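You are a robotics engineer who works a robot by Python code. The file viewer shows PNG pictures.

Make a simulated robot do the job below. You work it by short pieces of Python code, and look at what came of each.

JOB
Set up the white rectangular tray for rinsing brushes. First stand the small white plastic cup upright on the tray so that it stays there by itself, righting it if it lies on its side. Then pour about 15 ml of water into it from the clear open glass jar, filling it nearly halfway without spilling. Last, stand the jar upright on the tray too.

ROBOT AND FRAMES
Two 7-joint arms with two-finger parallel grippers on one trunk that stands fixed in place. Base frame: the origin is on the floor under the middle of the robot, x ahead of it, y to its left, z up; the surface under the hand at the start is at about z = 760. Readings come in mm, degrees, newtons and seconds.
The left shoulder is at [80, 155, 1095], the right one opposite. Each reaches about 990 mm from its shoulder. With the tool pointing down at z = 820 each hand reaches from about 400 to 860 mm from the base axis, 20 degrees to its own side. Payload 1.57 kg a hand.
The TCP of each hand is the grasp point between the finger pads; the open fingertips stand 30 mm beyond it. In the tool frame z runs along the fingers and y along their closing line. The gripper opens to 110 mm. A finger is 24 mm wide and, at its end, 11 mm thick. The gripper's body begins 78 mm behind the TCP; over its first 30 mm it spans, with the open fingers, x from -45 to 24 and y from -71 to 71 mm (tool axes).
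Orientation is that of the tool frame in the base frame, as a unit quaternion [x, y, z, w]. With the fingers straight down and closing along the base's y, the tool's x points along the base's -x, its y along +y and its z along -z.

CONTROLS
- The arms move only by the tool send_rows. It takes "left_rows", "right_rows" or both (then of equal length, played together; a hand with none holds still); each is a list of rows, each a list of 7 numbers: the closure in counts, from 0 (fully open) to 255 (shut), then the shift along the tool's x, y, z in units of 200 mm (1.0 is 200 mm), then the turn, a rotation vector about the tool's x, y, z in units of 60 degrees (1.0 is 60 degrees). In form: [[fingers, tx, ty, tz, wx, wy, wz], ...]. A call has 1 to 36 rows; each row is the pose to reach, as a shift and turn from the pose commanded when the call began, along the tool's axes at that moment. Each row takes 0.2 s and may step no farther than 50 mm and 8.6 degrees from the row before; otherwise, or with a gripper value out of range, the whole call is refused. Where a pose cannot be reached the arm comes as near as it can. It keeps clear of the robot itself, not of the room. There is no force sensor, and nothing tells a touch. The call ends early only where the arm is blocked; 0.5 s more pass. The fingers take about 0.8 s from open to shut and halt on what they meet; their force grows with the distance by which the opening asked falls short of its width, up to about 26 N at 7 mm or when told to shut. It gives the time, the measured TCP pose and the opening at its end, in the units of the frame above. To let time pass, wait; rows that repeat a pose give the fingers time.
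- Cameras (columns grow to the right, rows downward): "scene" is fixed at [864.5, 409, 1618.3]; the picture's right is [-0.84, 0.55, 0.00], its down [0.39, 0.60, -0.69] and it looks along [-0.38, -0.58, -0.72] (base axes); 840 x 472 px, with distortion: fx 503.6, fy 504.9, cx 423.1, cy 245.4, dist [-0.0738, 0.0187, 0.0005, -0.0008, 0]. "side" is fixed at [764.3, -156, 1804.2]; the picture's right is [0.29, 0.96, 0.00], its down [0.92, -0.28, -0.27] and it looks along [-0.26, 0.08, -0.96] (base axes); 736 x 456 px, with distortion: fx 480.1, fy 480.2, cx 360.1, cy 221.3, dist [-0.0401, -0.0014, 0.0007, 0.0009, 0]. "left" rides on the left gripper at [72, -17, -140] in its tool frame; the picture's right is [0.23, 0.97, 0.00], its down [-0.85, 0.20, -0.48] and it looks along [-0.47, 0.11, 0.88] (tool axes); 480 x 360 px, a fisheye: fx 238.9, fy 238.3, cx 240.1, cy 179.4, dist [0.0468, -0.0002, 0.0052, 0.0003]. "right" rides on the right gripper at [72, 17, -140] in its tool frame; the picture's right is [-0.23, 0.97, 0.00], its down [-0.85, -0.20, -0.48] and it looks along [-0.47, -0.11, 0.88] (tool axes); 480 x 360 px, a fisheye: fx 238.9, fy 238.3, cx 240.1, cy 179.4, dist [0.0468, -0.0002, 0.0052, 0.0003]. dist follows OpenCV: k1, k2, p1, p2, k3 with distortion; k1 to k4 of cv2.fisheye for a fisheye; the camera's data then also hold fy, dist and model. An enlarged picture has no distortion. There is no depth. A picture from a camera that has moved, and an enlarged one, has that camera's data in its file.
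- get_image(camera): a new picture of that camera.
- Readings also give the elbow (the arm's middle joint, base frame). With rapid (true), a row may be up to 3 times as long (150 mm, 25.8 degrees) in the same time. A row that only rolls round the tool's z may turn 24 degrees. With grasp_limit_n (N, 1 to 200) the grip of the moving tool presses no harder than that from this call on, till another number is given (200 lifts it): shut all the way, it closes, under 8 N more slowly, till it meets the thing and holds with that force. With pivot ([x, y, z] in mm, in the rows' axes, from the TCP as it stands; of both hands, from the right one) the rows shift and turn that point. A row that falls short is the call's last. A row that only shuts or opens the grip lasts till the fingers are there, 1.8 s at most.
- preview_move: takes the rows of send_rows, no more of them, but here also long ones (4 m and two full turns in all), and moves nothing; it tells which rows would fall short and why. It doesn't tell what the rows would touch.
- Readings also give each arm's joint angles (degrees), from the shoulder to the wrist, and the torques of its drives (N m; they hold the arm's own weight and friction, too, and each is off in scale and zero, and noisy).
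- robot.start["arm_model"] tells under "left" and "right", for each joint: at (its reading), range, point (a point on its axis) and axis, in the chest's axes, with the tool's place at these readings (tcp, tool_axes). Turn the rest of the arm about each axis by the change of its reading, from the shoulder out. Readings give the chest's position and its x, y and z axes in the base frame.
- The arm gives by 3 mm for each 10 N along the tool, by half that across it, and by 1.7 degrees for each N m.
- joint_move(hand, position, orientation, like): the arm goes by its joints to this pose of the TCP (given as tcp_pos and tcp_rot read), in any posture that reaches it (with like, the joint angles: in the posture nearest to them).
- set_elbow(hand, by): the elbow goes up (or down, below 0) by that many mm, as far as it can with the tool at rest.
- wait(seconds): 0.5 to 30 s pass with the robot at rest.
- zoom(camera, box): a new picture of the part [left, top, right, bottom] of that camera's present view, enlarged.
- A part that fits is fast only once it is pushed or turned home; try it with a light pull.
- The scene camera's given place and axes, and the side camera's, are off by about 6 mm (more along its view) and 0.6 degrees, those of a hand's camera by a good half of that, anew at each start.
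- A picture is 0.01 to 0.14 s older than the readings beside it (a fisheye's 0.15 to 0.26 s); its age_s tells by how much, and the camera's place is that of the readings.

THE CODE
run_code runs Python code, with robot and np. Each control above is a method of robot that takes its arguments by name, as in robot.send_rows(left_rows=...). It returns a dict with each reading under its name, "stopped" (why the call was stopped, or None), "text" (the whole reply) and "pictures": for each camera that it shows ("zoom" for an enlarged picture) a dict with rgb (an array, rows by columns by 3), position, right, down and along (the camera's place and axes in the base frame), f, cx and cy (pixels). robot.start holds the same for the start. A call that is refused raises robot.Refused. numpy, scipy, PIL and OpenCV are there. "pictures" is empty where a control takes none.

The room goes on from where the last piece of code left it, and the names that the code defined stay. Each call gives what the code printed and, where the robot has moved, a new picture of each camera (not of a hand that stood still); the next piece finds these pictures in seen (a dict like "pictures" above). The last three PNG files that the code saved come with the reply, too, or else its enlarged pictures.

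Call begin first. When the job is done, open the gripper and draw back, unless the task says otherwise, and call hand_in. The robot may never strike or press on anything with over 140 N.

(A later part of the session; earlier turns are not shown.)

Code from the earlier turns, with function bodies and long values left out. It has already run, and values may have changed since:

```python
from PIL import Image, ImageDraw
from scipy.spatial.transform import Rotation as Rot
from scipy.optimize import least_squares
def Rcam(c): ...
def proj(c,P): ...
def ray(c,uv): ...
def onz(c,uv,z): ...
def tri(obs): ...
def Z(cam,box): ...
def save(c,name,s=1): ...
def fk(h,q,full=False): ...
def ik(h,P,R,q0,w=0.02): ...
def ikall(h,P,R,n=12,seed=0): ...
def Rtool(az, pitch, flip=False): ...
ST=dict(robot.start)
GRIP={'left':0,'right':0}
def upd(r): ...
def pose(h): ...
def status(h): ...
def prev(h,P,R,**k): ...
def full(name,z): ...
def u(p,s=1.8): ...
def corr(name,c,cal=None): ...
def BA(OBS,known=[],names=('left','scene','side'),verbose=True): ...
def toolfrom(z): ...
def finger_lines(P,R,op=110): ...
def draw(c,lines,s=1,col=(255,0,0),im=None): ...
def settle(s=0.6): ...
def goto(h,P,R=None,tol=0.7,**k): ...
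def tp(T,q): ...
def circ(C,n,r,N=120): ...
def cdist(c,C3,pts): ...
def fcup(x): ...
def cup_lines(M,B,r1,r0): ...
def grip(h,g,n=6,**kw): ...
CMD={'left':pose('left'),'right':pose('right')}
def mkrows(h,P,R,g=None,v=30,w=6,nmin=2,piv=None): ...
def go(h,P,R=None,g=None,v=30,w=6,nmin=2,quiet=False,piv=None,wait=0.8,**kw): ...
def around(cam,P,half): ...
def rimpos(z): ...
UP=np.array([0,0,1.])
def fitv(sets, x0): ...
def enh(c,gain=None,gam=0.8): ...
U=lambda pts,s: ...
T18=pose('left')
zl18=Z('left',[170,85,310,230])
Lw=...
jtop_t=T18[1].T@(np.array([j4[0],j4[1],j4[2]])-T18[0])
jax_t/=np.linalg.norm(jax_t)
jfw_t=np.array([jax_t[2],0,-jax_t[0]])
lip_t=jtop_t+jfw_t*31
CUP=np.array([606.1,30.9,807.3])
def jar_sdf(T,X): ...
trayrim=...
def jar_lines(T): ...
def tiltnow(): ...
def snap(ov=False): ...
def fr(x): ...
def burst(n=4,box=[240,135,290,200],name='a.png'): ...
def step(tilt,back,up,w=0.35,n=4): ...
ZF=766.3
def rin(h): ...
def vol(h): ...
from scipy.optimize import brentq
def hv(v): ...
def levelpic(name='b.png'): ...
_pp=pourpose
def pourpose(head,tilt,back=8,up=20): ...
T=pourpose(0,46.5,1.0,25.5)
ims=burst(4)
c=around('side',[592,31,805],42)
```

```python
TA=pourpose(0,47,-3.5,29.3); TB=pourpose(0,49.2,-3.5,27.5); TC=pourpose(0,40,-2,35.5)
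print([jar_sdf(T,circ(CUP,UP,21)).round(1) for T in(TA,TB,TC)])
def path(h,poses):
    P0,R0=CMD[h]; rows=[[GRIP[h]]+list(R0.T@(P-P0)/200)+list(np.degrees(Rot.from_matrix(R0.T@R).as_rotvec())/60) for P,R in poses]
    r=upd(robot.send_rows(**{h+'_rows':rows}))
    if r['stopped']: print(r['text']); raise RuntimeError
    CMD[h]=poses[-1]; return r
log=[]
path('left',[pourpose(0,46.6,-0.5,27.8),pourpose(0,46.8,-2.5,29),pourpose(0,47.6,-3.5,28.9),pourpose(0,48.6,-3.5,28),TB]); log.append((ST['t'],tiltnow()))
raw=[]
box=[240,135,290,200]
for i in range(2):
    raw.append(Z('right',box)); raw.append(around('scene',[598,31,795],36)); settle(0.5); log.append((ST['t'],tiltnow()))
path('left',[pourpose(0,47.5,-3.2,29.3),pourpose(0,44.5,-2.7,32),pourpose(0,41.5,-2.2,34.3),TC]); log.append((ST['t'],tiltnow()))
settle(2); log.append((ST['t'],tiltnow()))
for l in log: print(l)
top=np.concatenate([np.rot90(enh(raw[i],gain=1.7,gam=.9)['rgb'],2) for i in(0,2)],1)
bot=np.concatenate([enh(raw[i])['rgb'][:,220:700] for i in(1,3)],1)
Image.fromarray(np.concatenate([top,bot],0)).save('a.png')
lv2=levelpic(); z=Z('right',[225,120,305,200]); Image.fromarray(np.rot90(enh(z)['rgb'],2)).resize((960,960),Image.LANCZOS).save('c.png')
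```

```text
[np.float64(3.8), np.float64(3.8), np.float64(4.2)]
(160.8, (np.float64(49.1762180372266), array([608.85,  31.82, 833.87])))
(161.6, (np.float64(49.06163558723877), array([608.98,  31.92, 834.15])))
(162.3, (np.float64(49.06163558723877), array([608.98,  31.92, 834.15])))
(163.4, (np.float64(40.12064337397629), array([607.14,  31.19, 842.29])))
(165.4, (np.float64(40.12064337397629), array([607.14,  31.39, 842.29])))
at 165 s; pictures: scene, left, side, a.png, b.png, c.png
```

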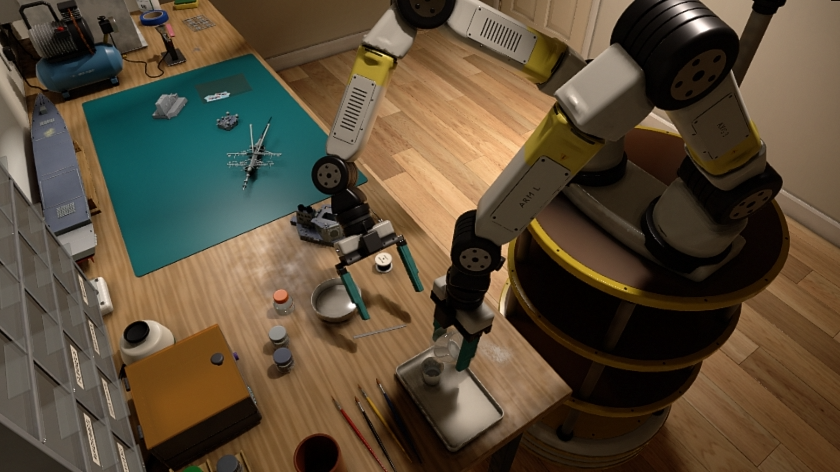

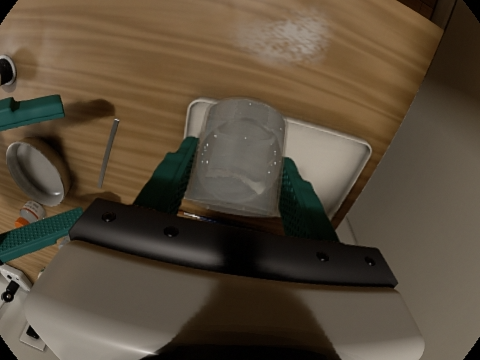

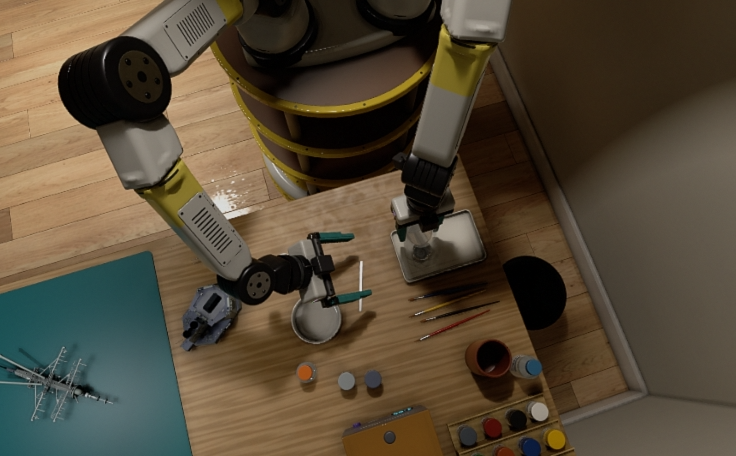

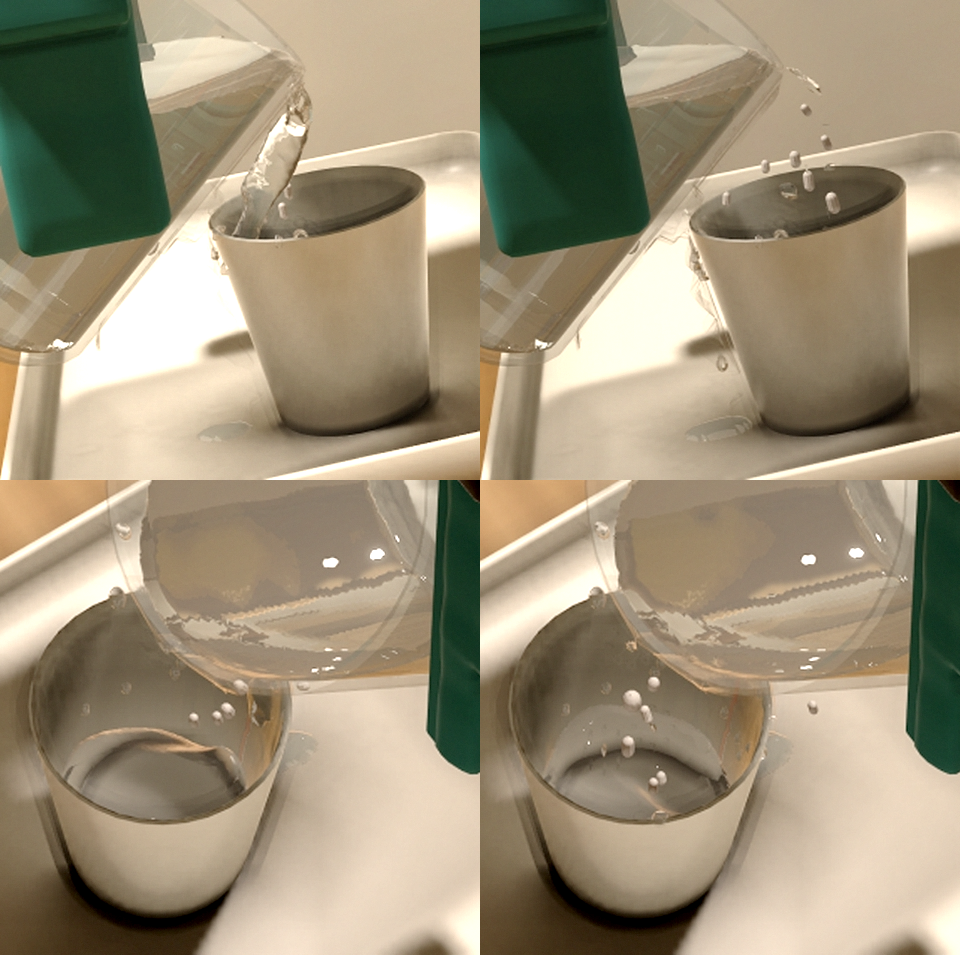

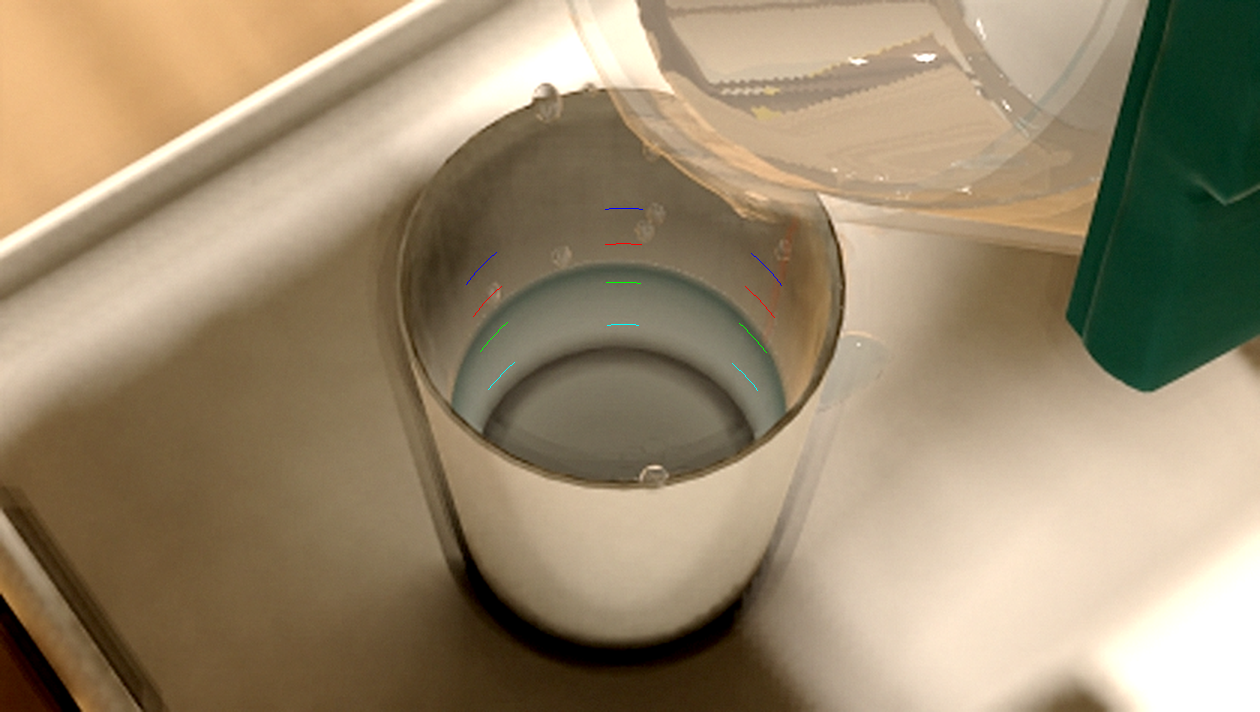

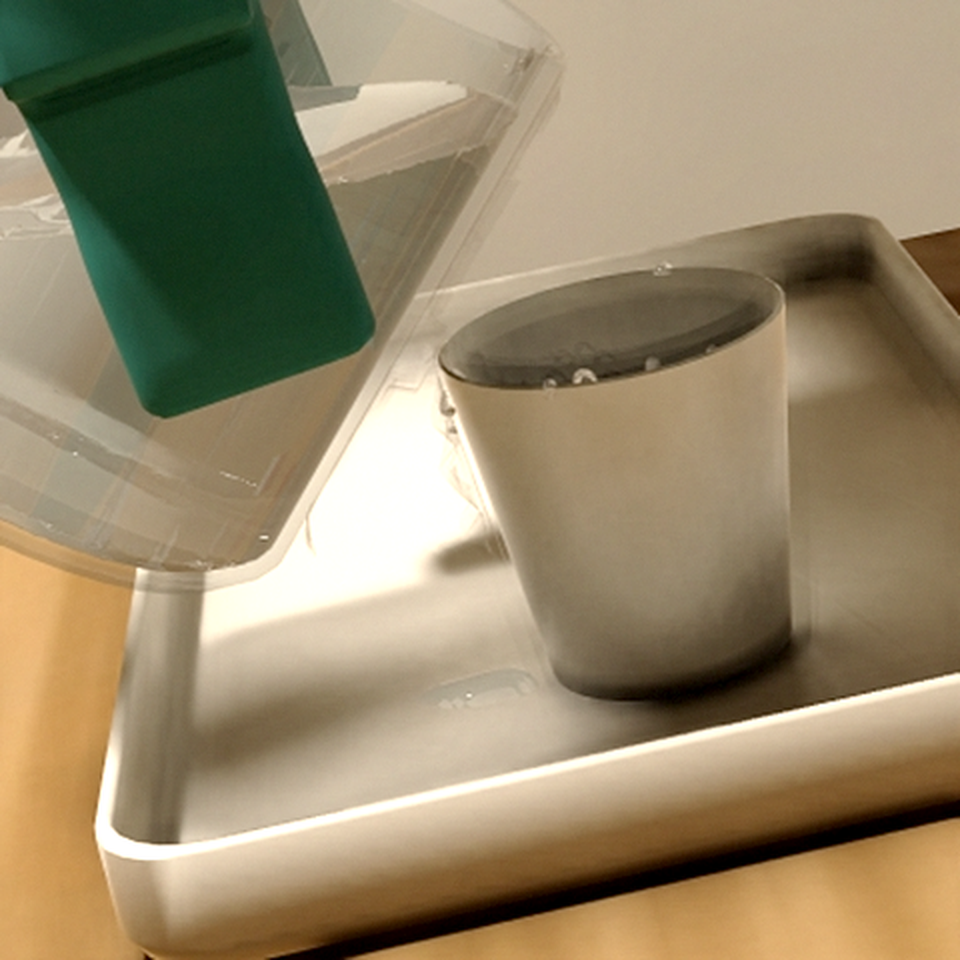

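```python
go('left',*pourpose(0,33,9,46),v=3,w=1,piv=lip_t,wait=0,quiet=True)
go('left',*pourpose(0,22,12,72),v=5,w=1.5,piv=lip_t,wait=0,quiet=True)
prev('left',*pourpose(0,0,22,95),v=5,w=1.5,piv=lip_t)
go('left',*pourpose(0,0,22,95),v=5,w=1.5,piv=lip_t,wait=4)
T25=pose('left'); print(tiltnow()); zl25=Z('left',[170,85,310,230]); save(enh(zl25),'a.png',2)
lv3=levelpic(); zd25=around('side',[600,31,790],34); save(enh(zd25),'c.png',1.5)
```

```text
every row is in reach
left t 179.5 P [546.4  31.6 879.7] z [ 0.75  0.   -0.67] y [-0.  1.  0.] open 62.6 q [-70.  60. -54. 143.  -8. -42.  52.] elb [ 229. -133. 1321.] stopped None
   err [ 0.55 -0.8   0.2 ] [ 0.06 -0.12  0.15]
(np.float64(0.13076999703595976), array([584.6 ,  31.98, 902.58]))
at 180 s; pictures: scene, left, side, a.png, b.png, c.png
```

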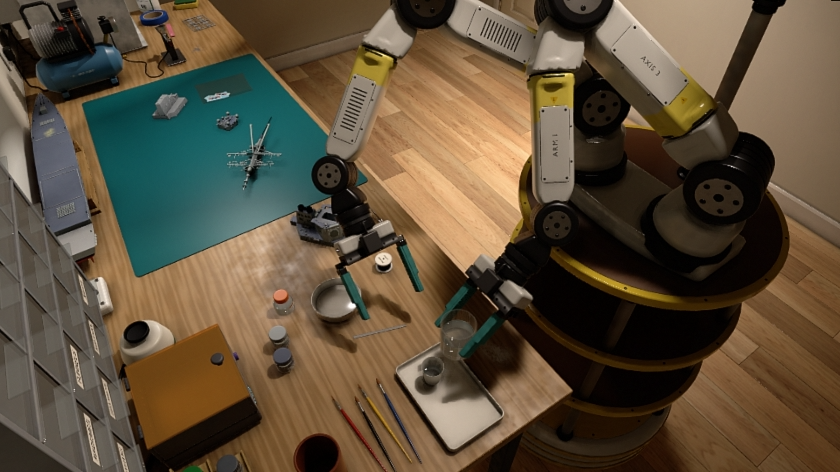

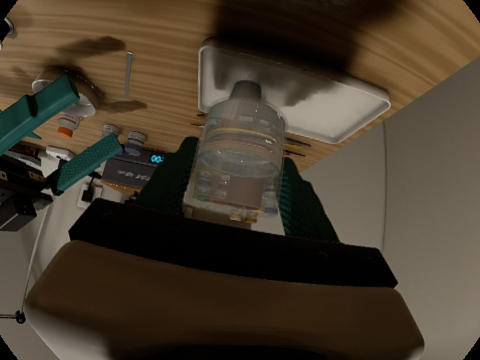

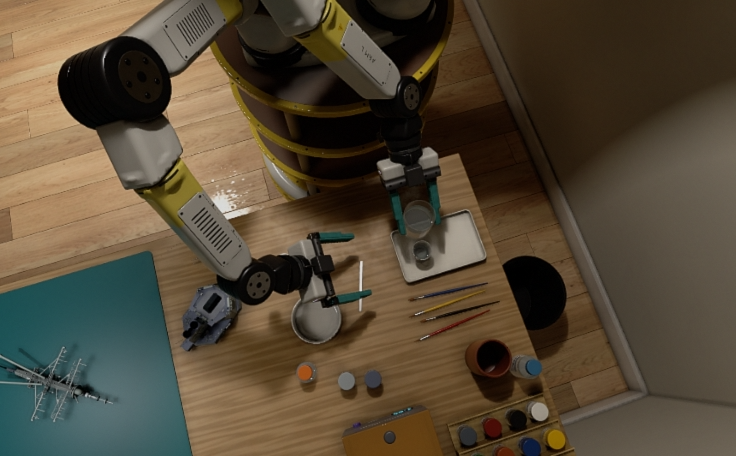

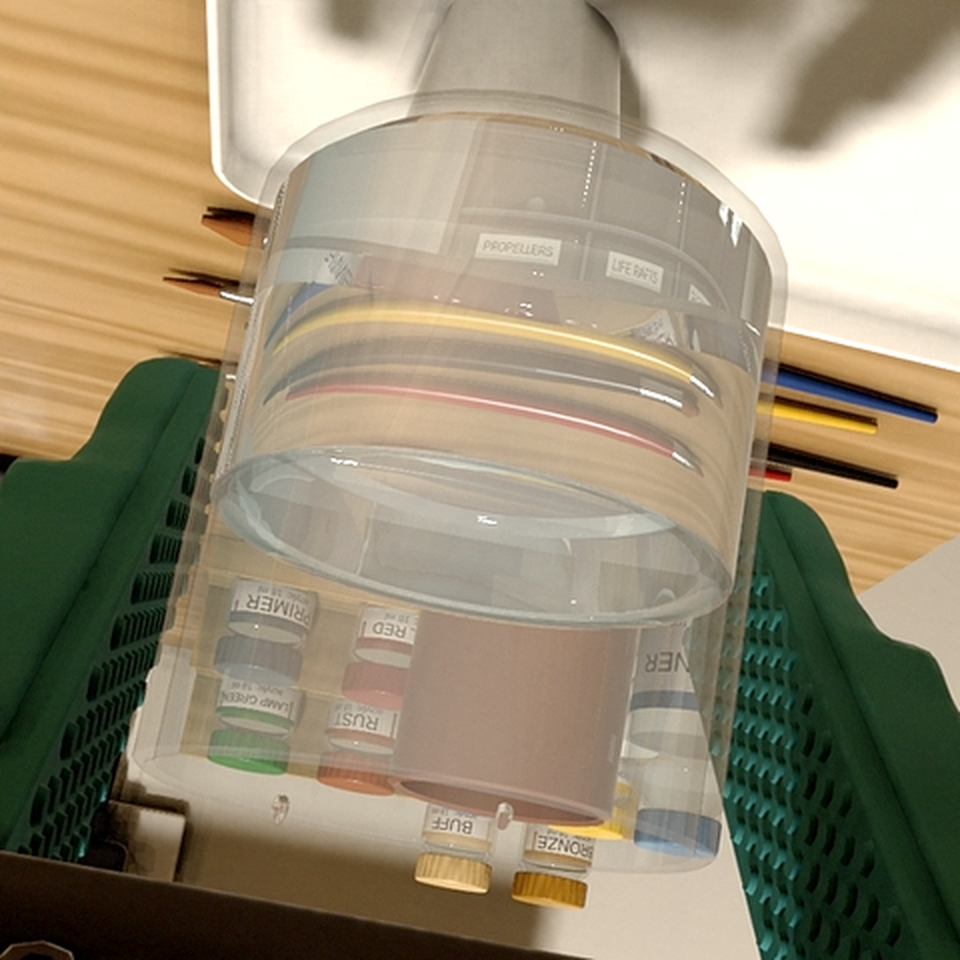

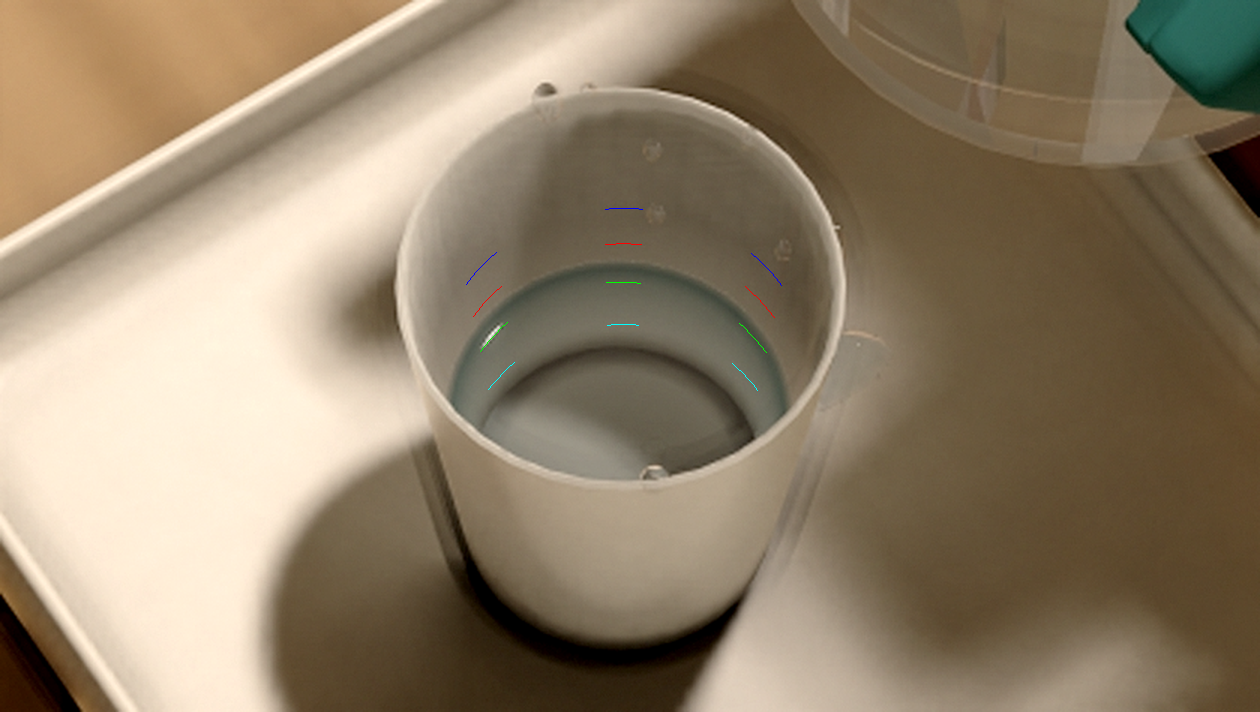

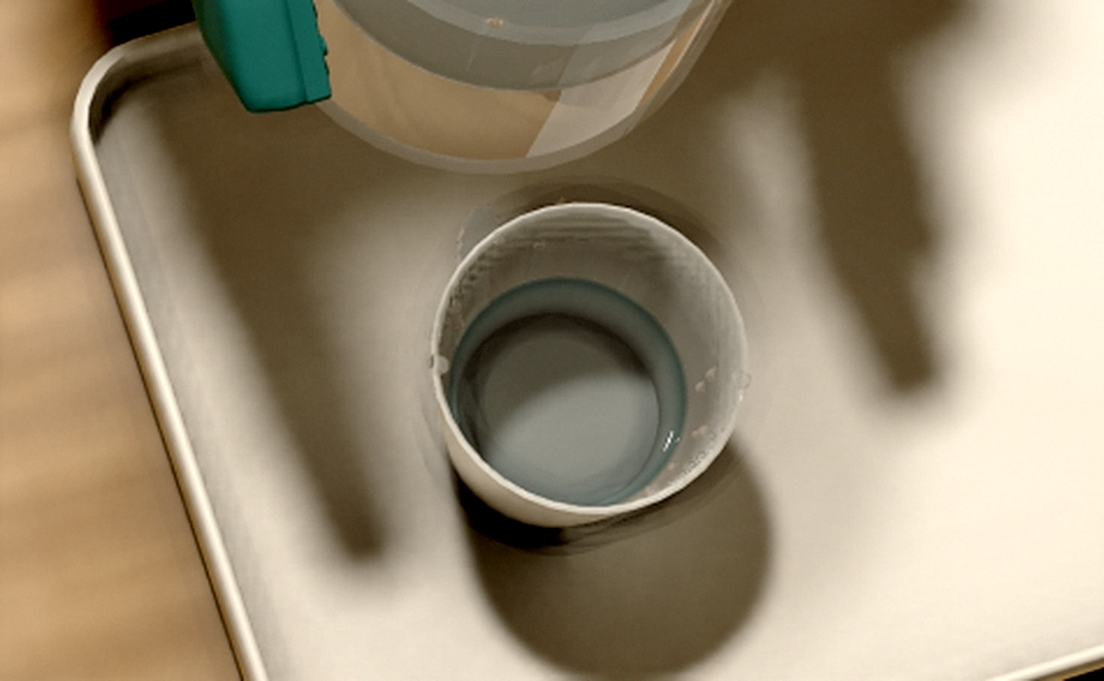

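```python
def jarlevel(z,T,pts):
    ax=T[1]@jax_t; c=corr('left',z)
    def f(x): return np.r_[cdist(c,circ(tp(T,jtop_t+[0,x[1],0])-ax*x[0]+T[1]@jfw_t*x[2],UP,29.76),pts),x[2]*0.5]
    s=least_squares(f,[28,0,0]); return s.x,np.std(s.fun)
a=jarlevel(zl18,T18,Lw[2]); b=jarlevel(zl25,T25,U([(214,495),(250,463),(320,446),(420,449),(530,468),(630,500),(700,545),(735,592),(700,620),(600,629),(480,616),(350,587),(250,542)],2))
print(a,b,'poured',(b[0][0]-a[0][0])*np.pi*29.76**2/1000); LV0=a[0][0]
def cuplevel(obs):
    s=least_squares(lambda x:np.concatenate([cdist(corr(nm,z),circ([CUP[0],CUP[1],ZF+x[0]],UP,rin(x[0])),p) for nm,z,p in obs]),[15]); return s.x[0],vol(s.x[0]),np.std(s.fun)
print(cuplevel([('scene',lv3,U([(453,400),(475,335),(530,287),(620,262),(700,280),(760,330),(788,395)],1.5))]))
print(cuplevel([('side',zd25,U([(449,380),(480,312),(560,278),(640,303),(688,385),(670,460)],1.5))]))
```

```text
(array([26.69, -0.92, -0.07]), np.float64(0.369055664630948)) (array([33.8 , -0.81, -1.07]), np.float64(0.36009789877275167)) poured 19.78629139729386
(np.float64(16.296196889260983), np.float64(12.201787702988995), np.float64(0.3596215154110923))
(np.float64(16.205400505384404), np.float64(12.12372806736772), np.float64(0.3691787113866312))
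at 180 s; pictures: none, as the robot has not moved
```

```python
for z,T in((zl18,T18),(zl25,T25)):
    Tz=toolfrom(z); print(Tz[0]-T[0],np.degrees(Rot.from_matrix(Tz[1]@T[1].T).as_rotvec()),z['f'],z['cx'],z['cy'])
p18=Lw[2]; p25=U([(214,495),(250,463),(320,446),(420,449),(530,468),(630,500),(700,545),(735,592),(700,620),(600,629),(480,616),(350,587),(250,542)],2)
a=jarlevel(zl18,T18,p18); b=jarlevel(zl18,T18,p25); print(a,b,(b[0][0]-a[0][0])*np.pi*29.76**2/1000)
im=draw(corr('left',enh(zl25)),jar_lines(T25),2); draw(corr('left',zl18),jar_lines(T18),2,(0,0,255),im).save('a.png')
```

```text
[ 0.86 -1.01  1.04] [-0.02 -0.22  0.08] 742.5 240.2 315.9
[-0.64 -0.84 -1.45] [-0.01 -0.15  0.11] 742.5 240.2 315.9
(array([26.69, -0.92, -0.07]), np.float64(0.369055664630948)) (array([30.93, -0.86, -0.3 ]), np.float64(0.36652079746340843)) 11.817375381083643
at 180 s; pictures: a.png
```

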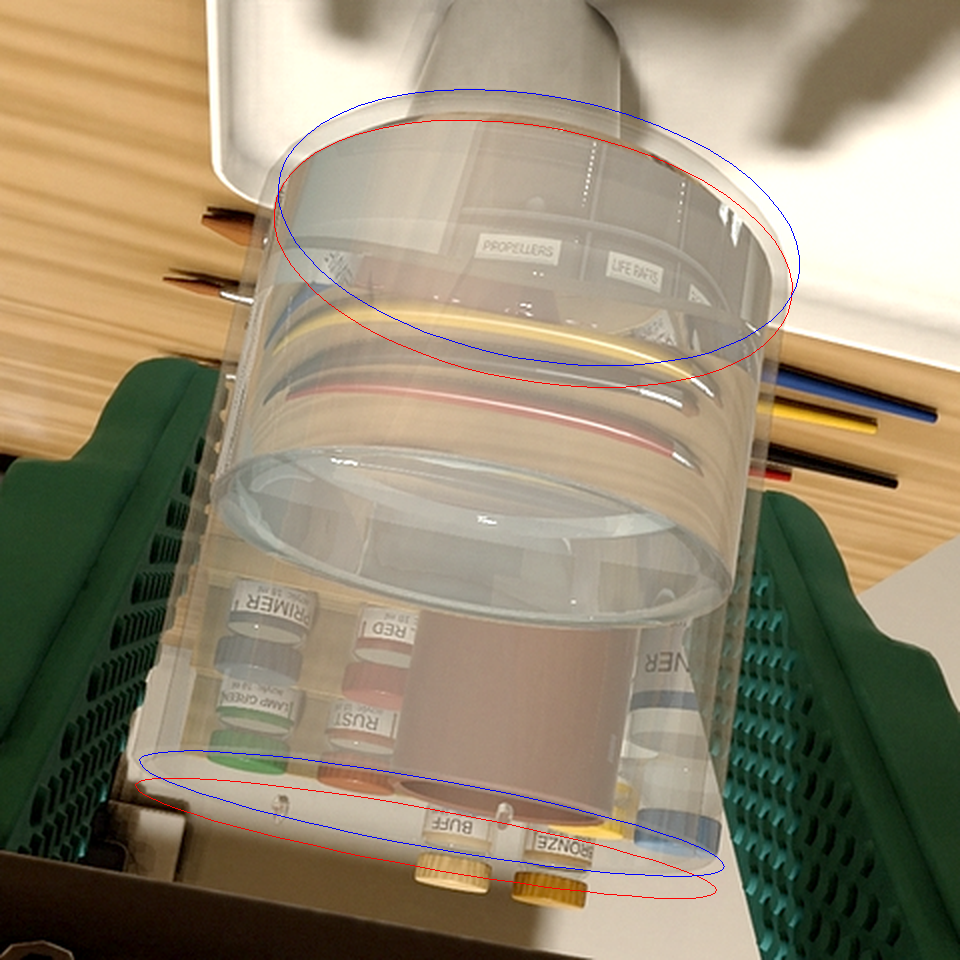

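```python
go('left',*pourpose(0,22,12,72),v=5,w=1.5,piv=lip_t,wait=0,quiet=True)
go('left',*pourpose(0,35,5,46),v=3,w=1,piv=lip_t,wait=0,quiet=True)
go('left',*pourpose(0,43,-4,34),v=2,w=0.6,piv=lip_t,wait=2)
print(tiltnow(),jar_sdf(pose('left'),circ(CUP,UP,21)))
s26=snap(True)
```

```text
left t 195.8 P [566.7  31.4 852.1] z [ 0.09  0.   -1.  ] y [-0.  1.  0.] open 62.6 q [-12.  41.   4. 112. -30.  27.  41.] elb [ 360.  140. 1375.] stopped None
   err [ 0.12 -1.    1.39] [ 0.22 -0.01  0.12]
(np.float64(42.986907224018985), array([610.22,  31.83, 842.7 ])) 4.766777688287
tilt, lip (np.float64(42.986907224018985), array([610.22,  31.83, 842.7 ])) t 195.8
at 196 s; pictures: scene, left, side, a.png, b.png, c.png
```

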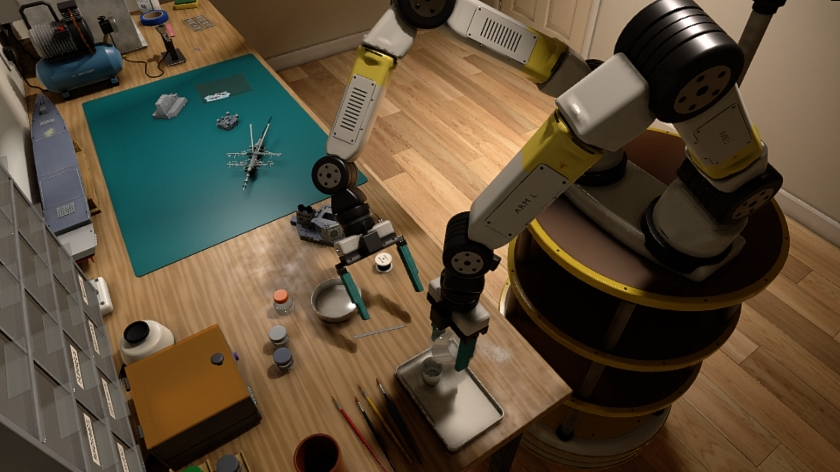

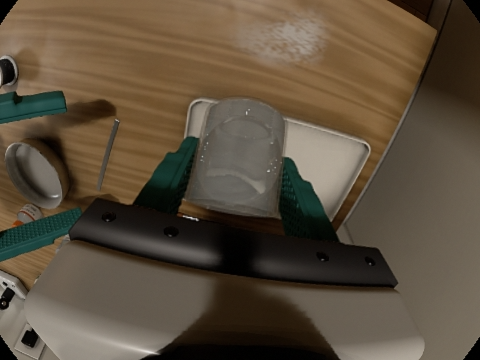

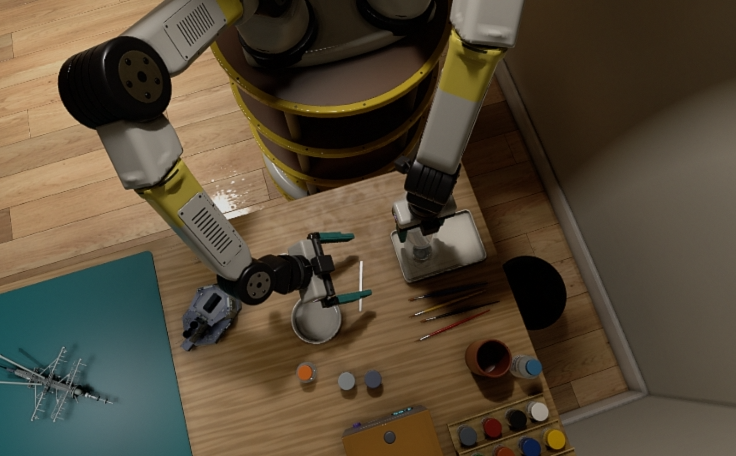

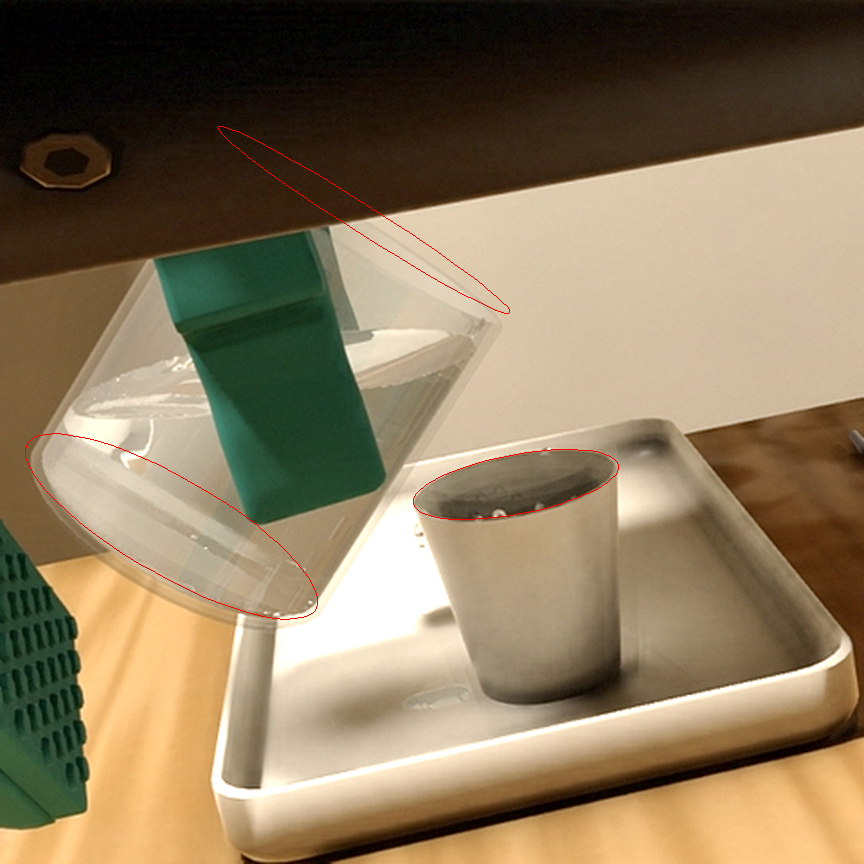

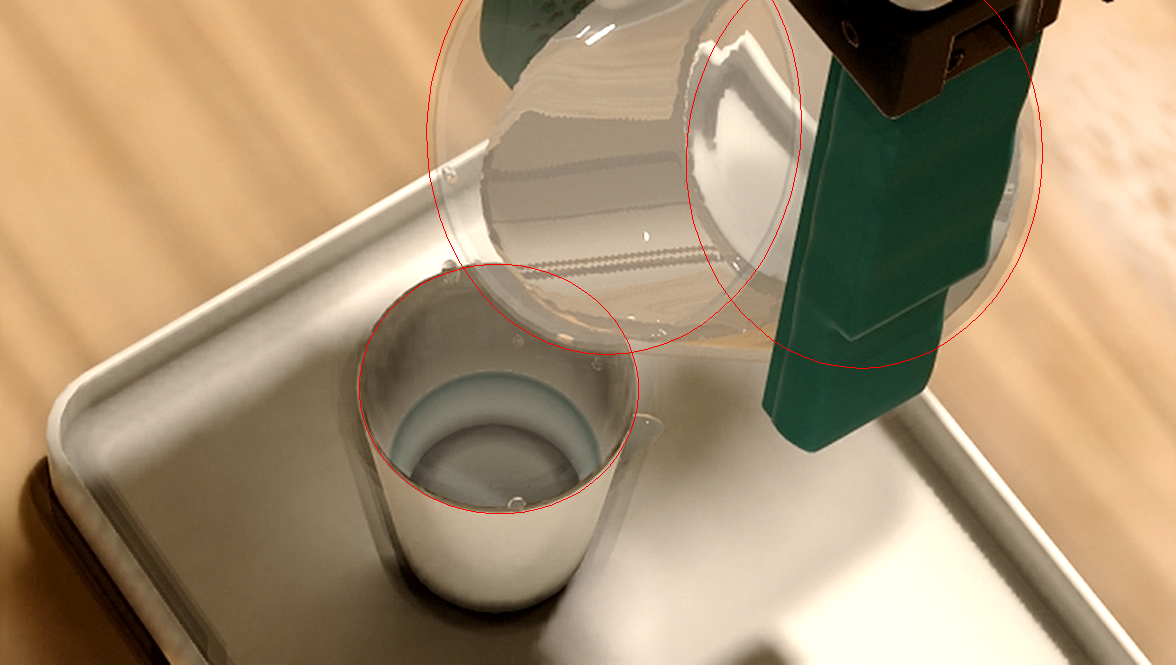

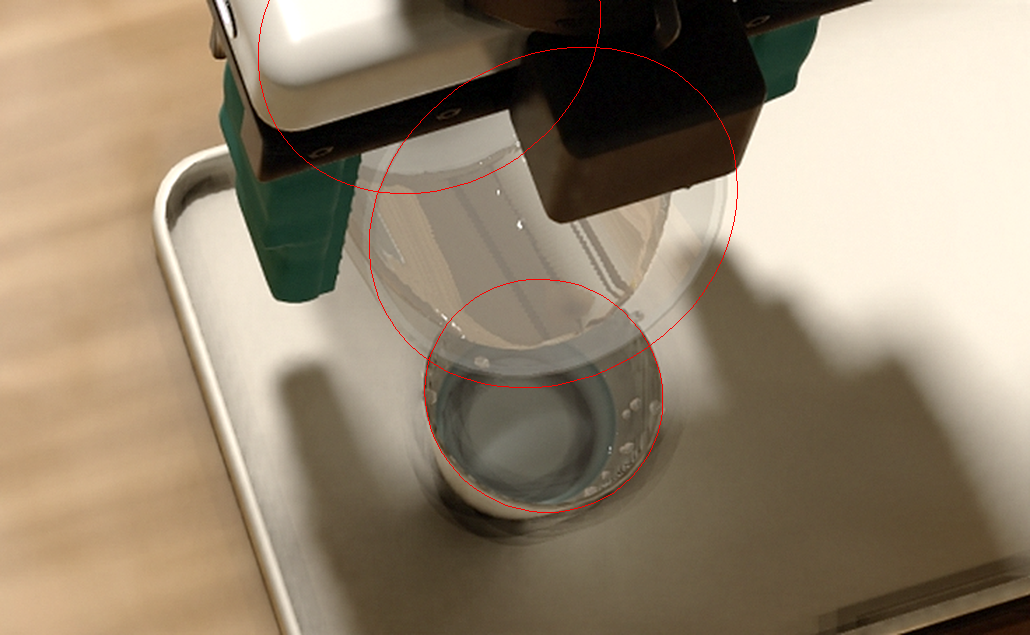

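```python
def pulse(tmax,nhold,t0=43):
    log=[];raw=[]
    ts=np.linspace(t0,tmax,10)[1:]
    up=lambda t: np.interp(t,[42,43,46,49.5,51],[35,34,31,28,27])
    path('left',[pourpose(0,t,-4,up(t)) for t in ts]); log.append((ST['t'],tiltnow()))
    for i in range(nhold):
        raw.append(Z('right',[240,135,290,200])); raw.append(around('scene',[598,31,795],36)); settle(0.5); log.append((ST['t'],tiltnow()))
    path('left',[pourpose(0,t,-4,up(t)) for t in (tmax-1.5,tmax-3.5,44,43)]); log.append((ST['t'],tiltnow()))
    settle(4)
    for l in log: print(l)
    if raw:
        top=np.concatenate([np.rot90(enh(r,gain=1.7,gam=.9)['rgb'],2) for r in raw[0::2]],1)
        bot=np.concatenate([enh(r)['rgb'][:,220:700] for r in raw[1::2]],1)
        Image.fromarray(np.concatenate([top,bot],0)).save('a.png')
    lv=levelpic(); z=Z('right',[225,120,305,200]); Image.fromarray(np.rot90(enh(z)['rgb'],2)).resize((960,960),Image.LANCZOS).save('c.png')
    return lv
lv4=pulse(49.5,2)
```

```text
(197.8, (np.float64(49.520108884792236), array([609.97,  30.63, 835.51])))
(198.5, (np.float64(49.519995328855096), array([609.77,  30.91, 835.51])))
(199.1, (np.float64(49.519995328855096), array([609.87,  30.91, 835.51])))
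(200.3, (np.float64(42.87246208024698), array([609.44,  30.86, 840.79])))
at 204 s; pictures: scene, side, a.png, b.png, c.png
```

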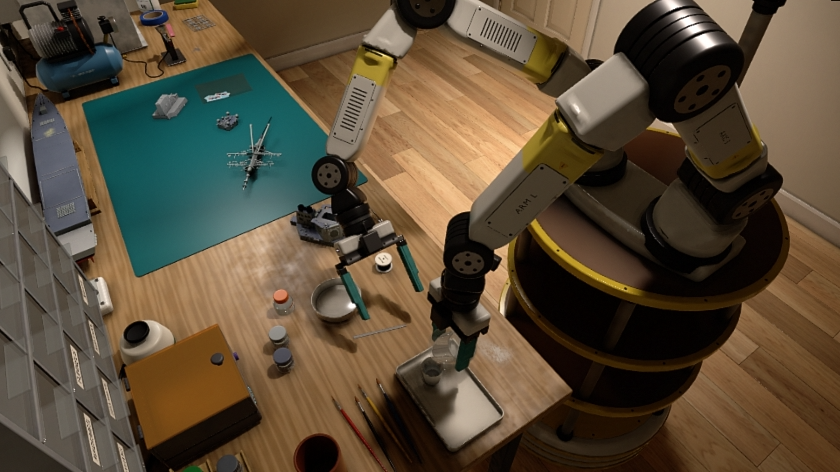

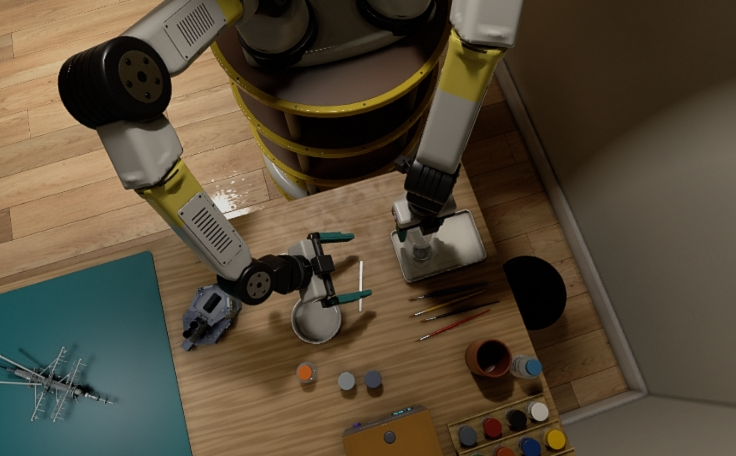

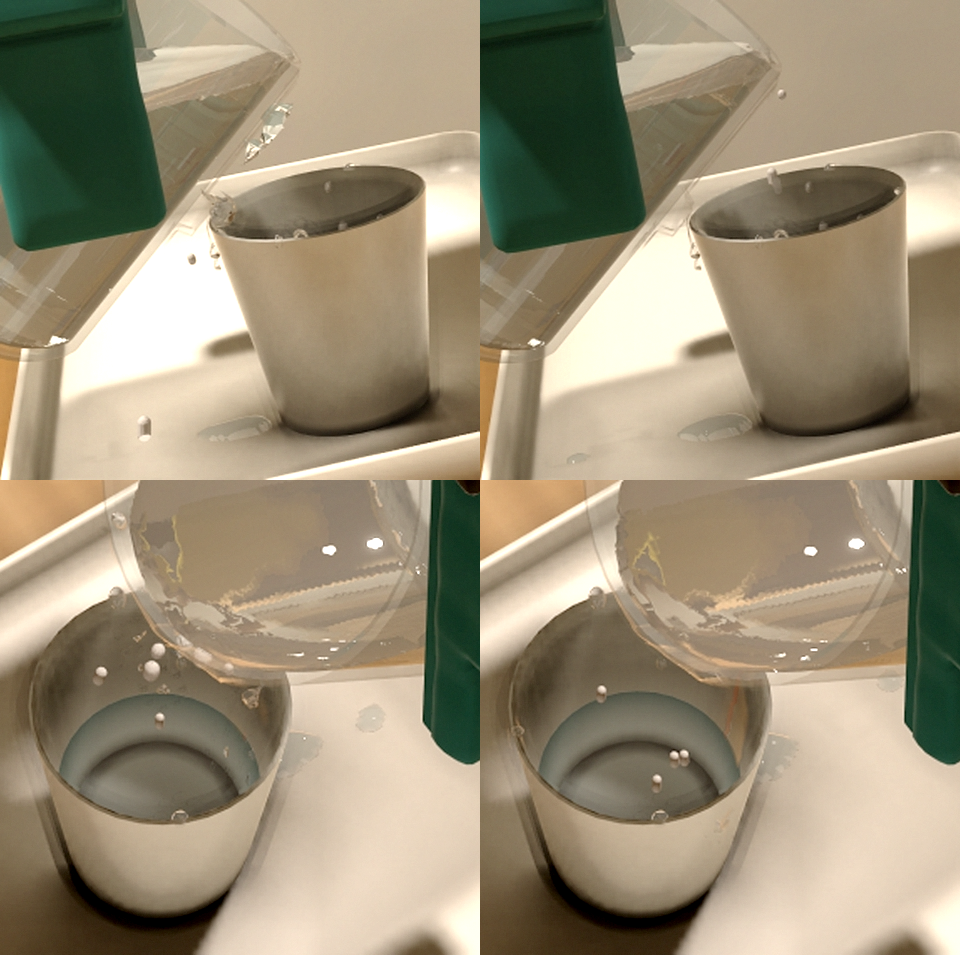

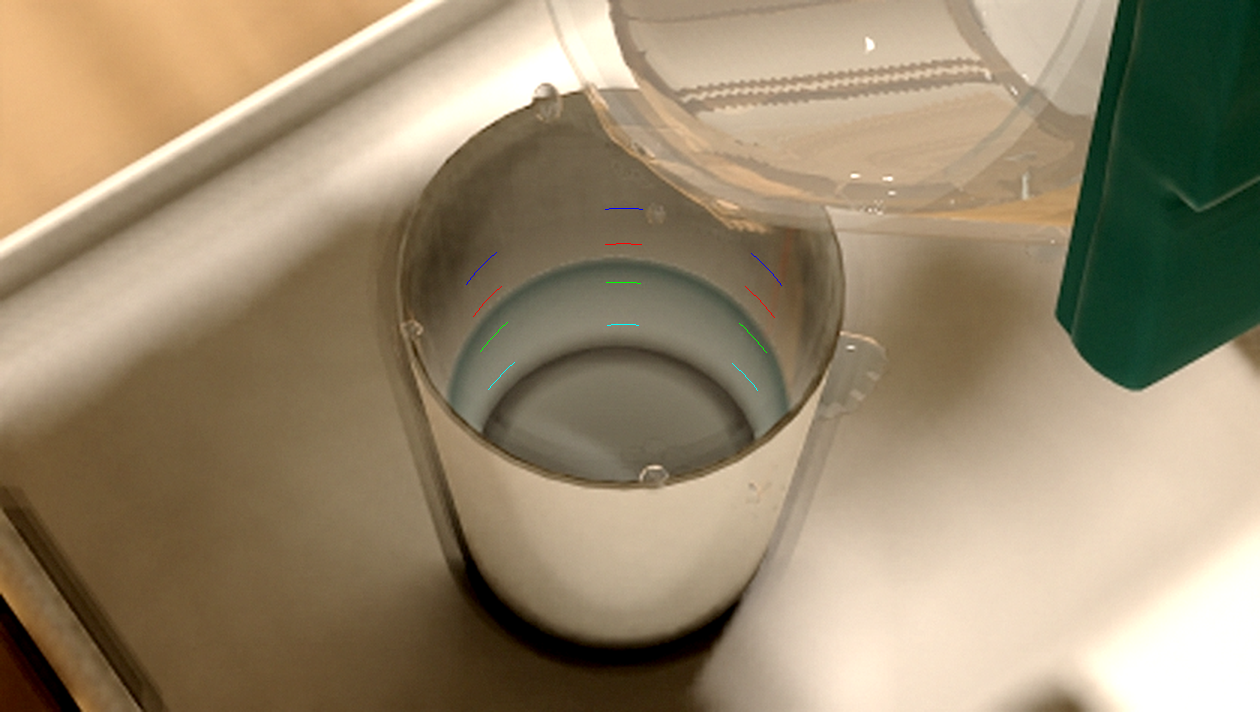

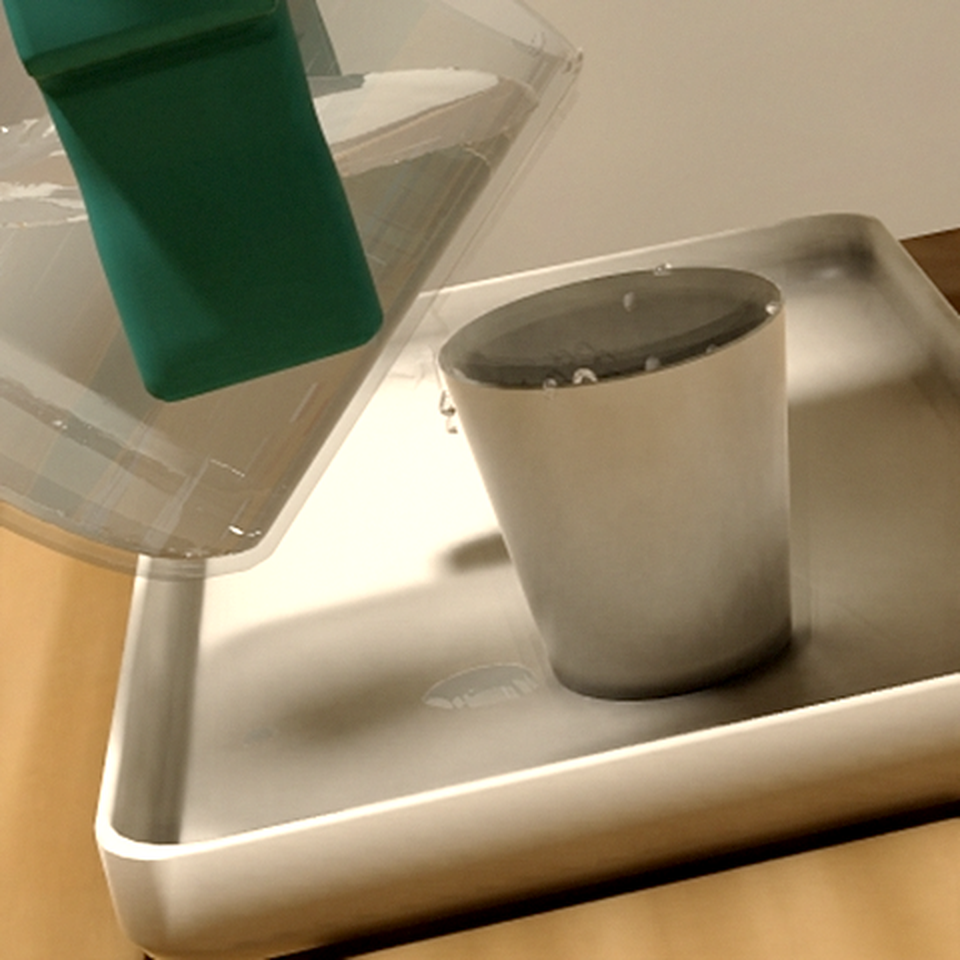

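```python
def pulse(tmax,nhold,t0=43,back=-5.5):
    log=[];raw=[]
    ts=np.linspace(t0,tmax,9)[1:]
    up=lambda t: np.interp(t,[42,43,46,49.5,51],[36.5,35.5,32.3,29,27.8])
    print([jar_sdf(pourpose(0,t,back,up(t)),circ(CUP,UP,21)).round(1) for t in ts])
    path('left',[pourpose(0,t0,back,up(t0))]*3+[pourpose(0,t,back,up(t)) for t in ts]); log.append((ST['t'],tiltnow()))
    for i in range(nhold):
        raw.append(Z('right',[240,135,290,200])); raw.append(around('scene',[598,31,795],36)); settle(0.5); log.append((ST['t'],tiltnow()))
    path('left',[pourpose(0,t,back,up(t)) for t in (tmax-1.5,tmax-4,45,44)]); log.append((ST['t'],tiltnow()))
    settle(4)
    for l in log: print(l)
    if raw:
        top=np.concatenate([np.rot90(enh(r,gain=1.7,gam=.9)['rgb'],2) for r in raw[0::2]],1)
        bot=np.concatenate([enh(r)['rgb'][:,220:700] for r in raw[1::2]],1)
        Image.fromarray(np.concatenate([top,bot],0)).save('a.png')
    lv=levelpic(); z=Z('right',[225,120,305,200]); Image.fromarray(np.rot90(enh(z)['rgb'],2)).resize((960,960),Image.LANCZOS).save('c.png')
    return lv
lv5=pulse(50.6,2)
```

```text
[np.float64(3.9), np.float64(3.9), np.float64(3.9), np.float64(3.9), np.float64(3.9), np.float64(3.9), np.float64(3.9), np.float64(3.9)]
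(206.8, (np.float64(50.66568105558516), array([610.98,  32.23, 834.87])))
(207.6, (np.float64(50.5511427285553), array([611.01,  32.13, 835.15])))
(208.3, (np.float64(50.5511427285553), array([611.11,  32.13, 835.15])))
(209.5, (np.float64(43.788354462596516), array([611.19,  32.82, 841.09])))
at 214 s; pictures: scene, side, a.png, b.png, c.png
```

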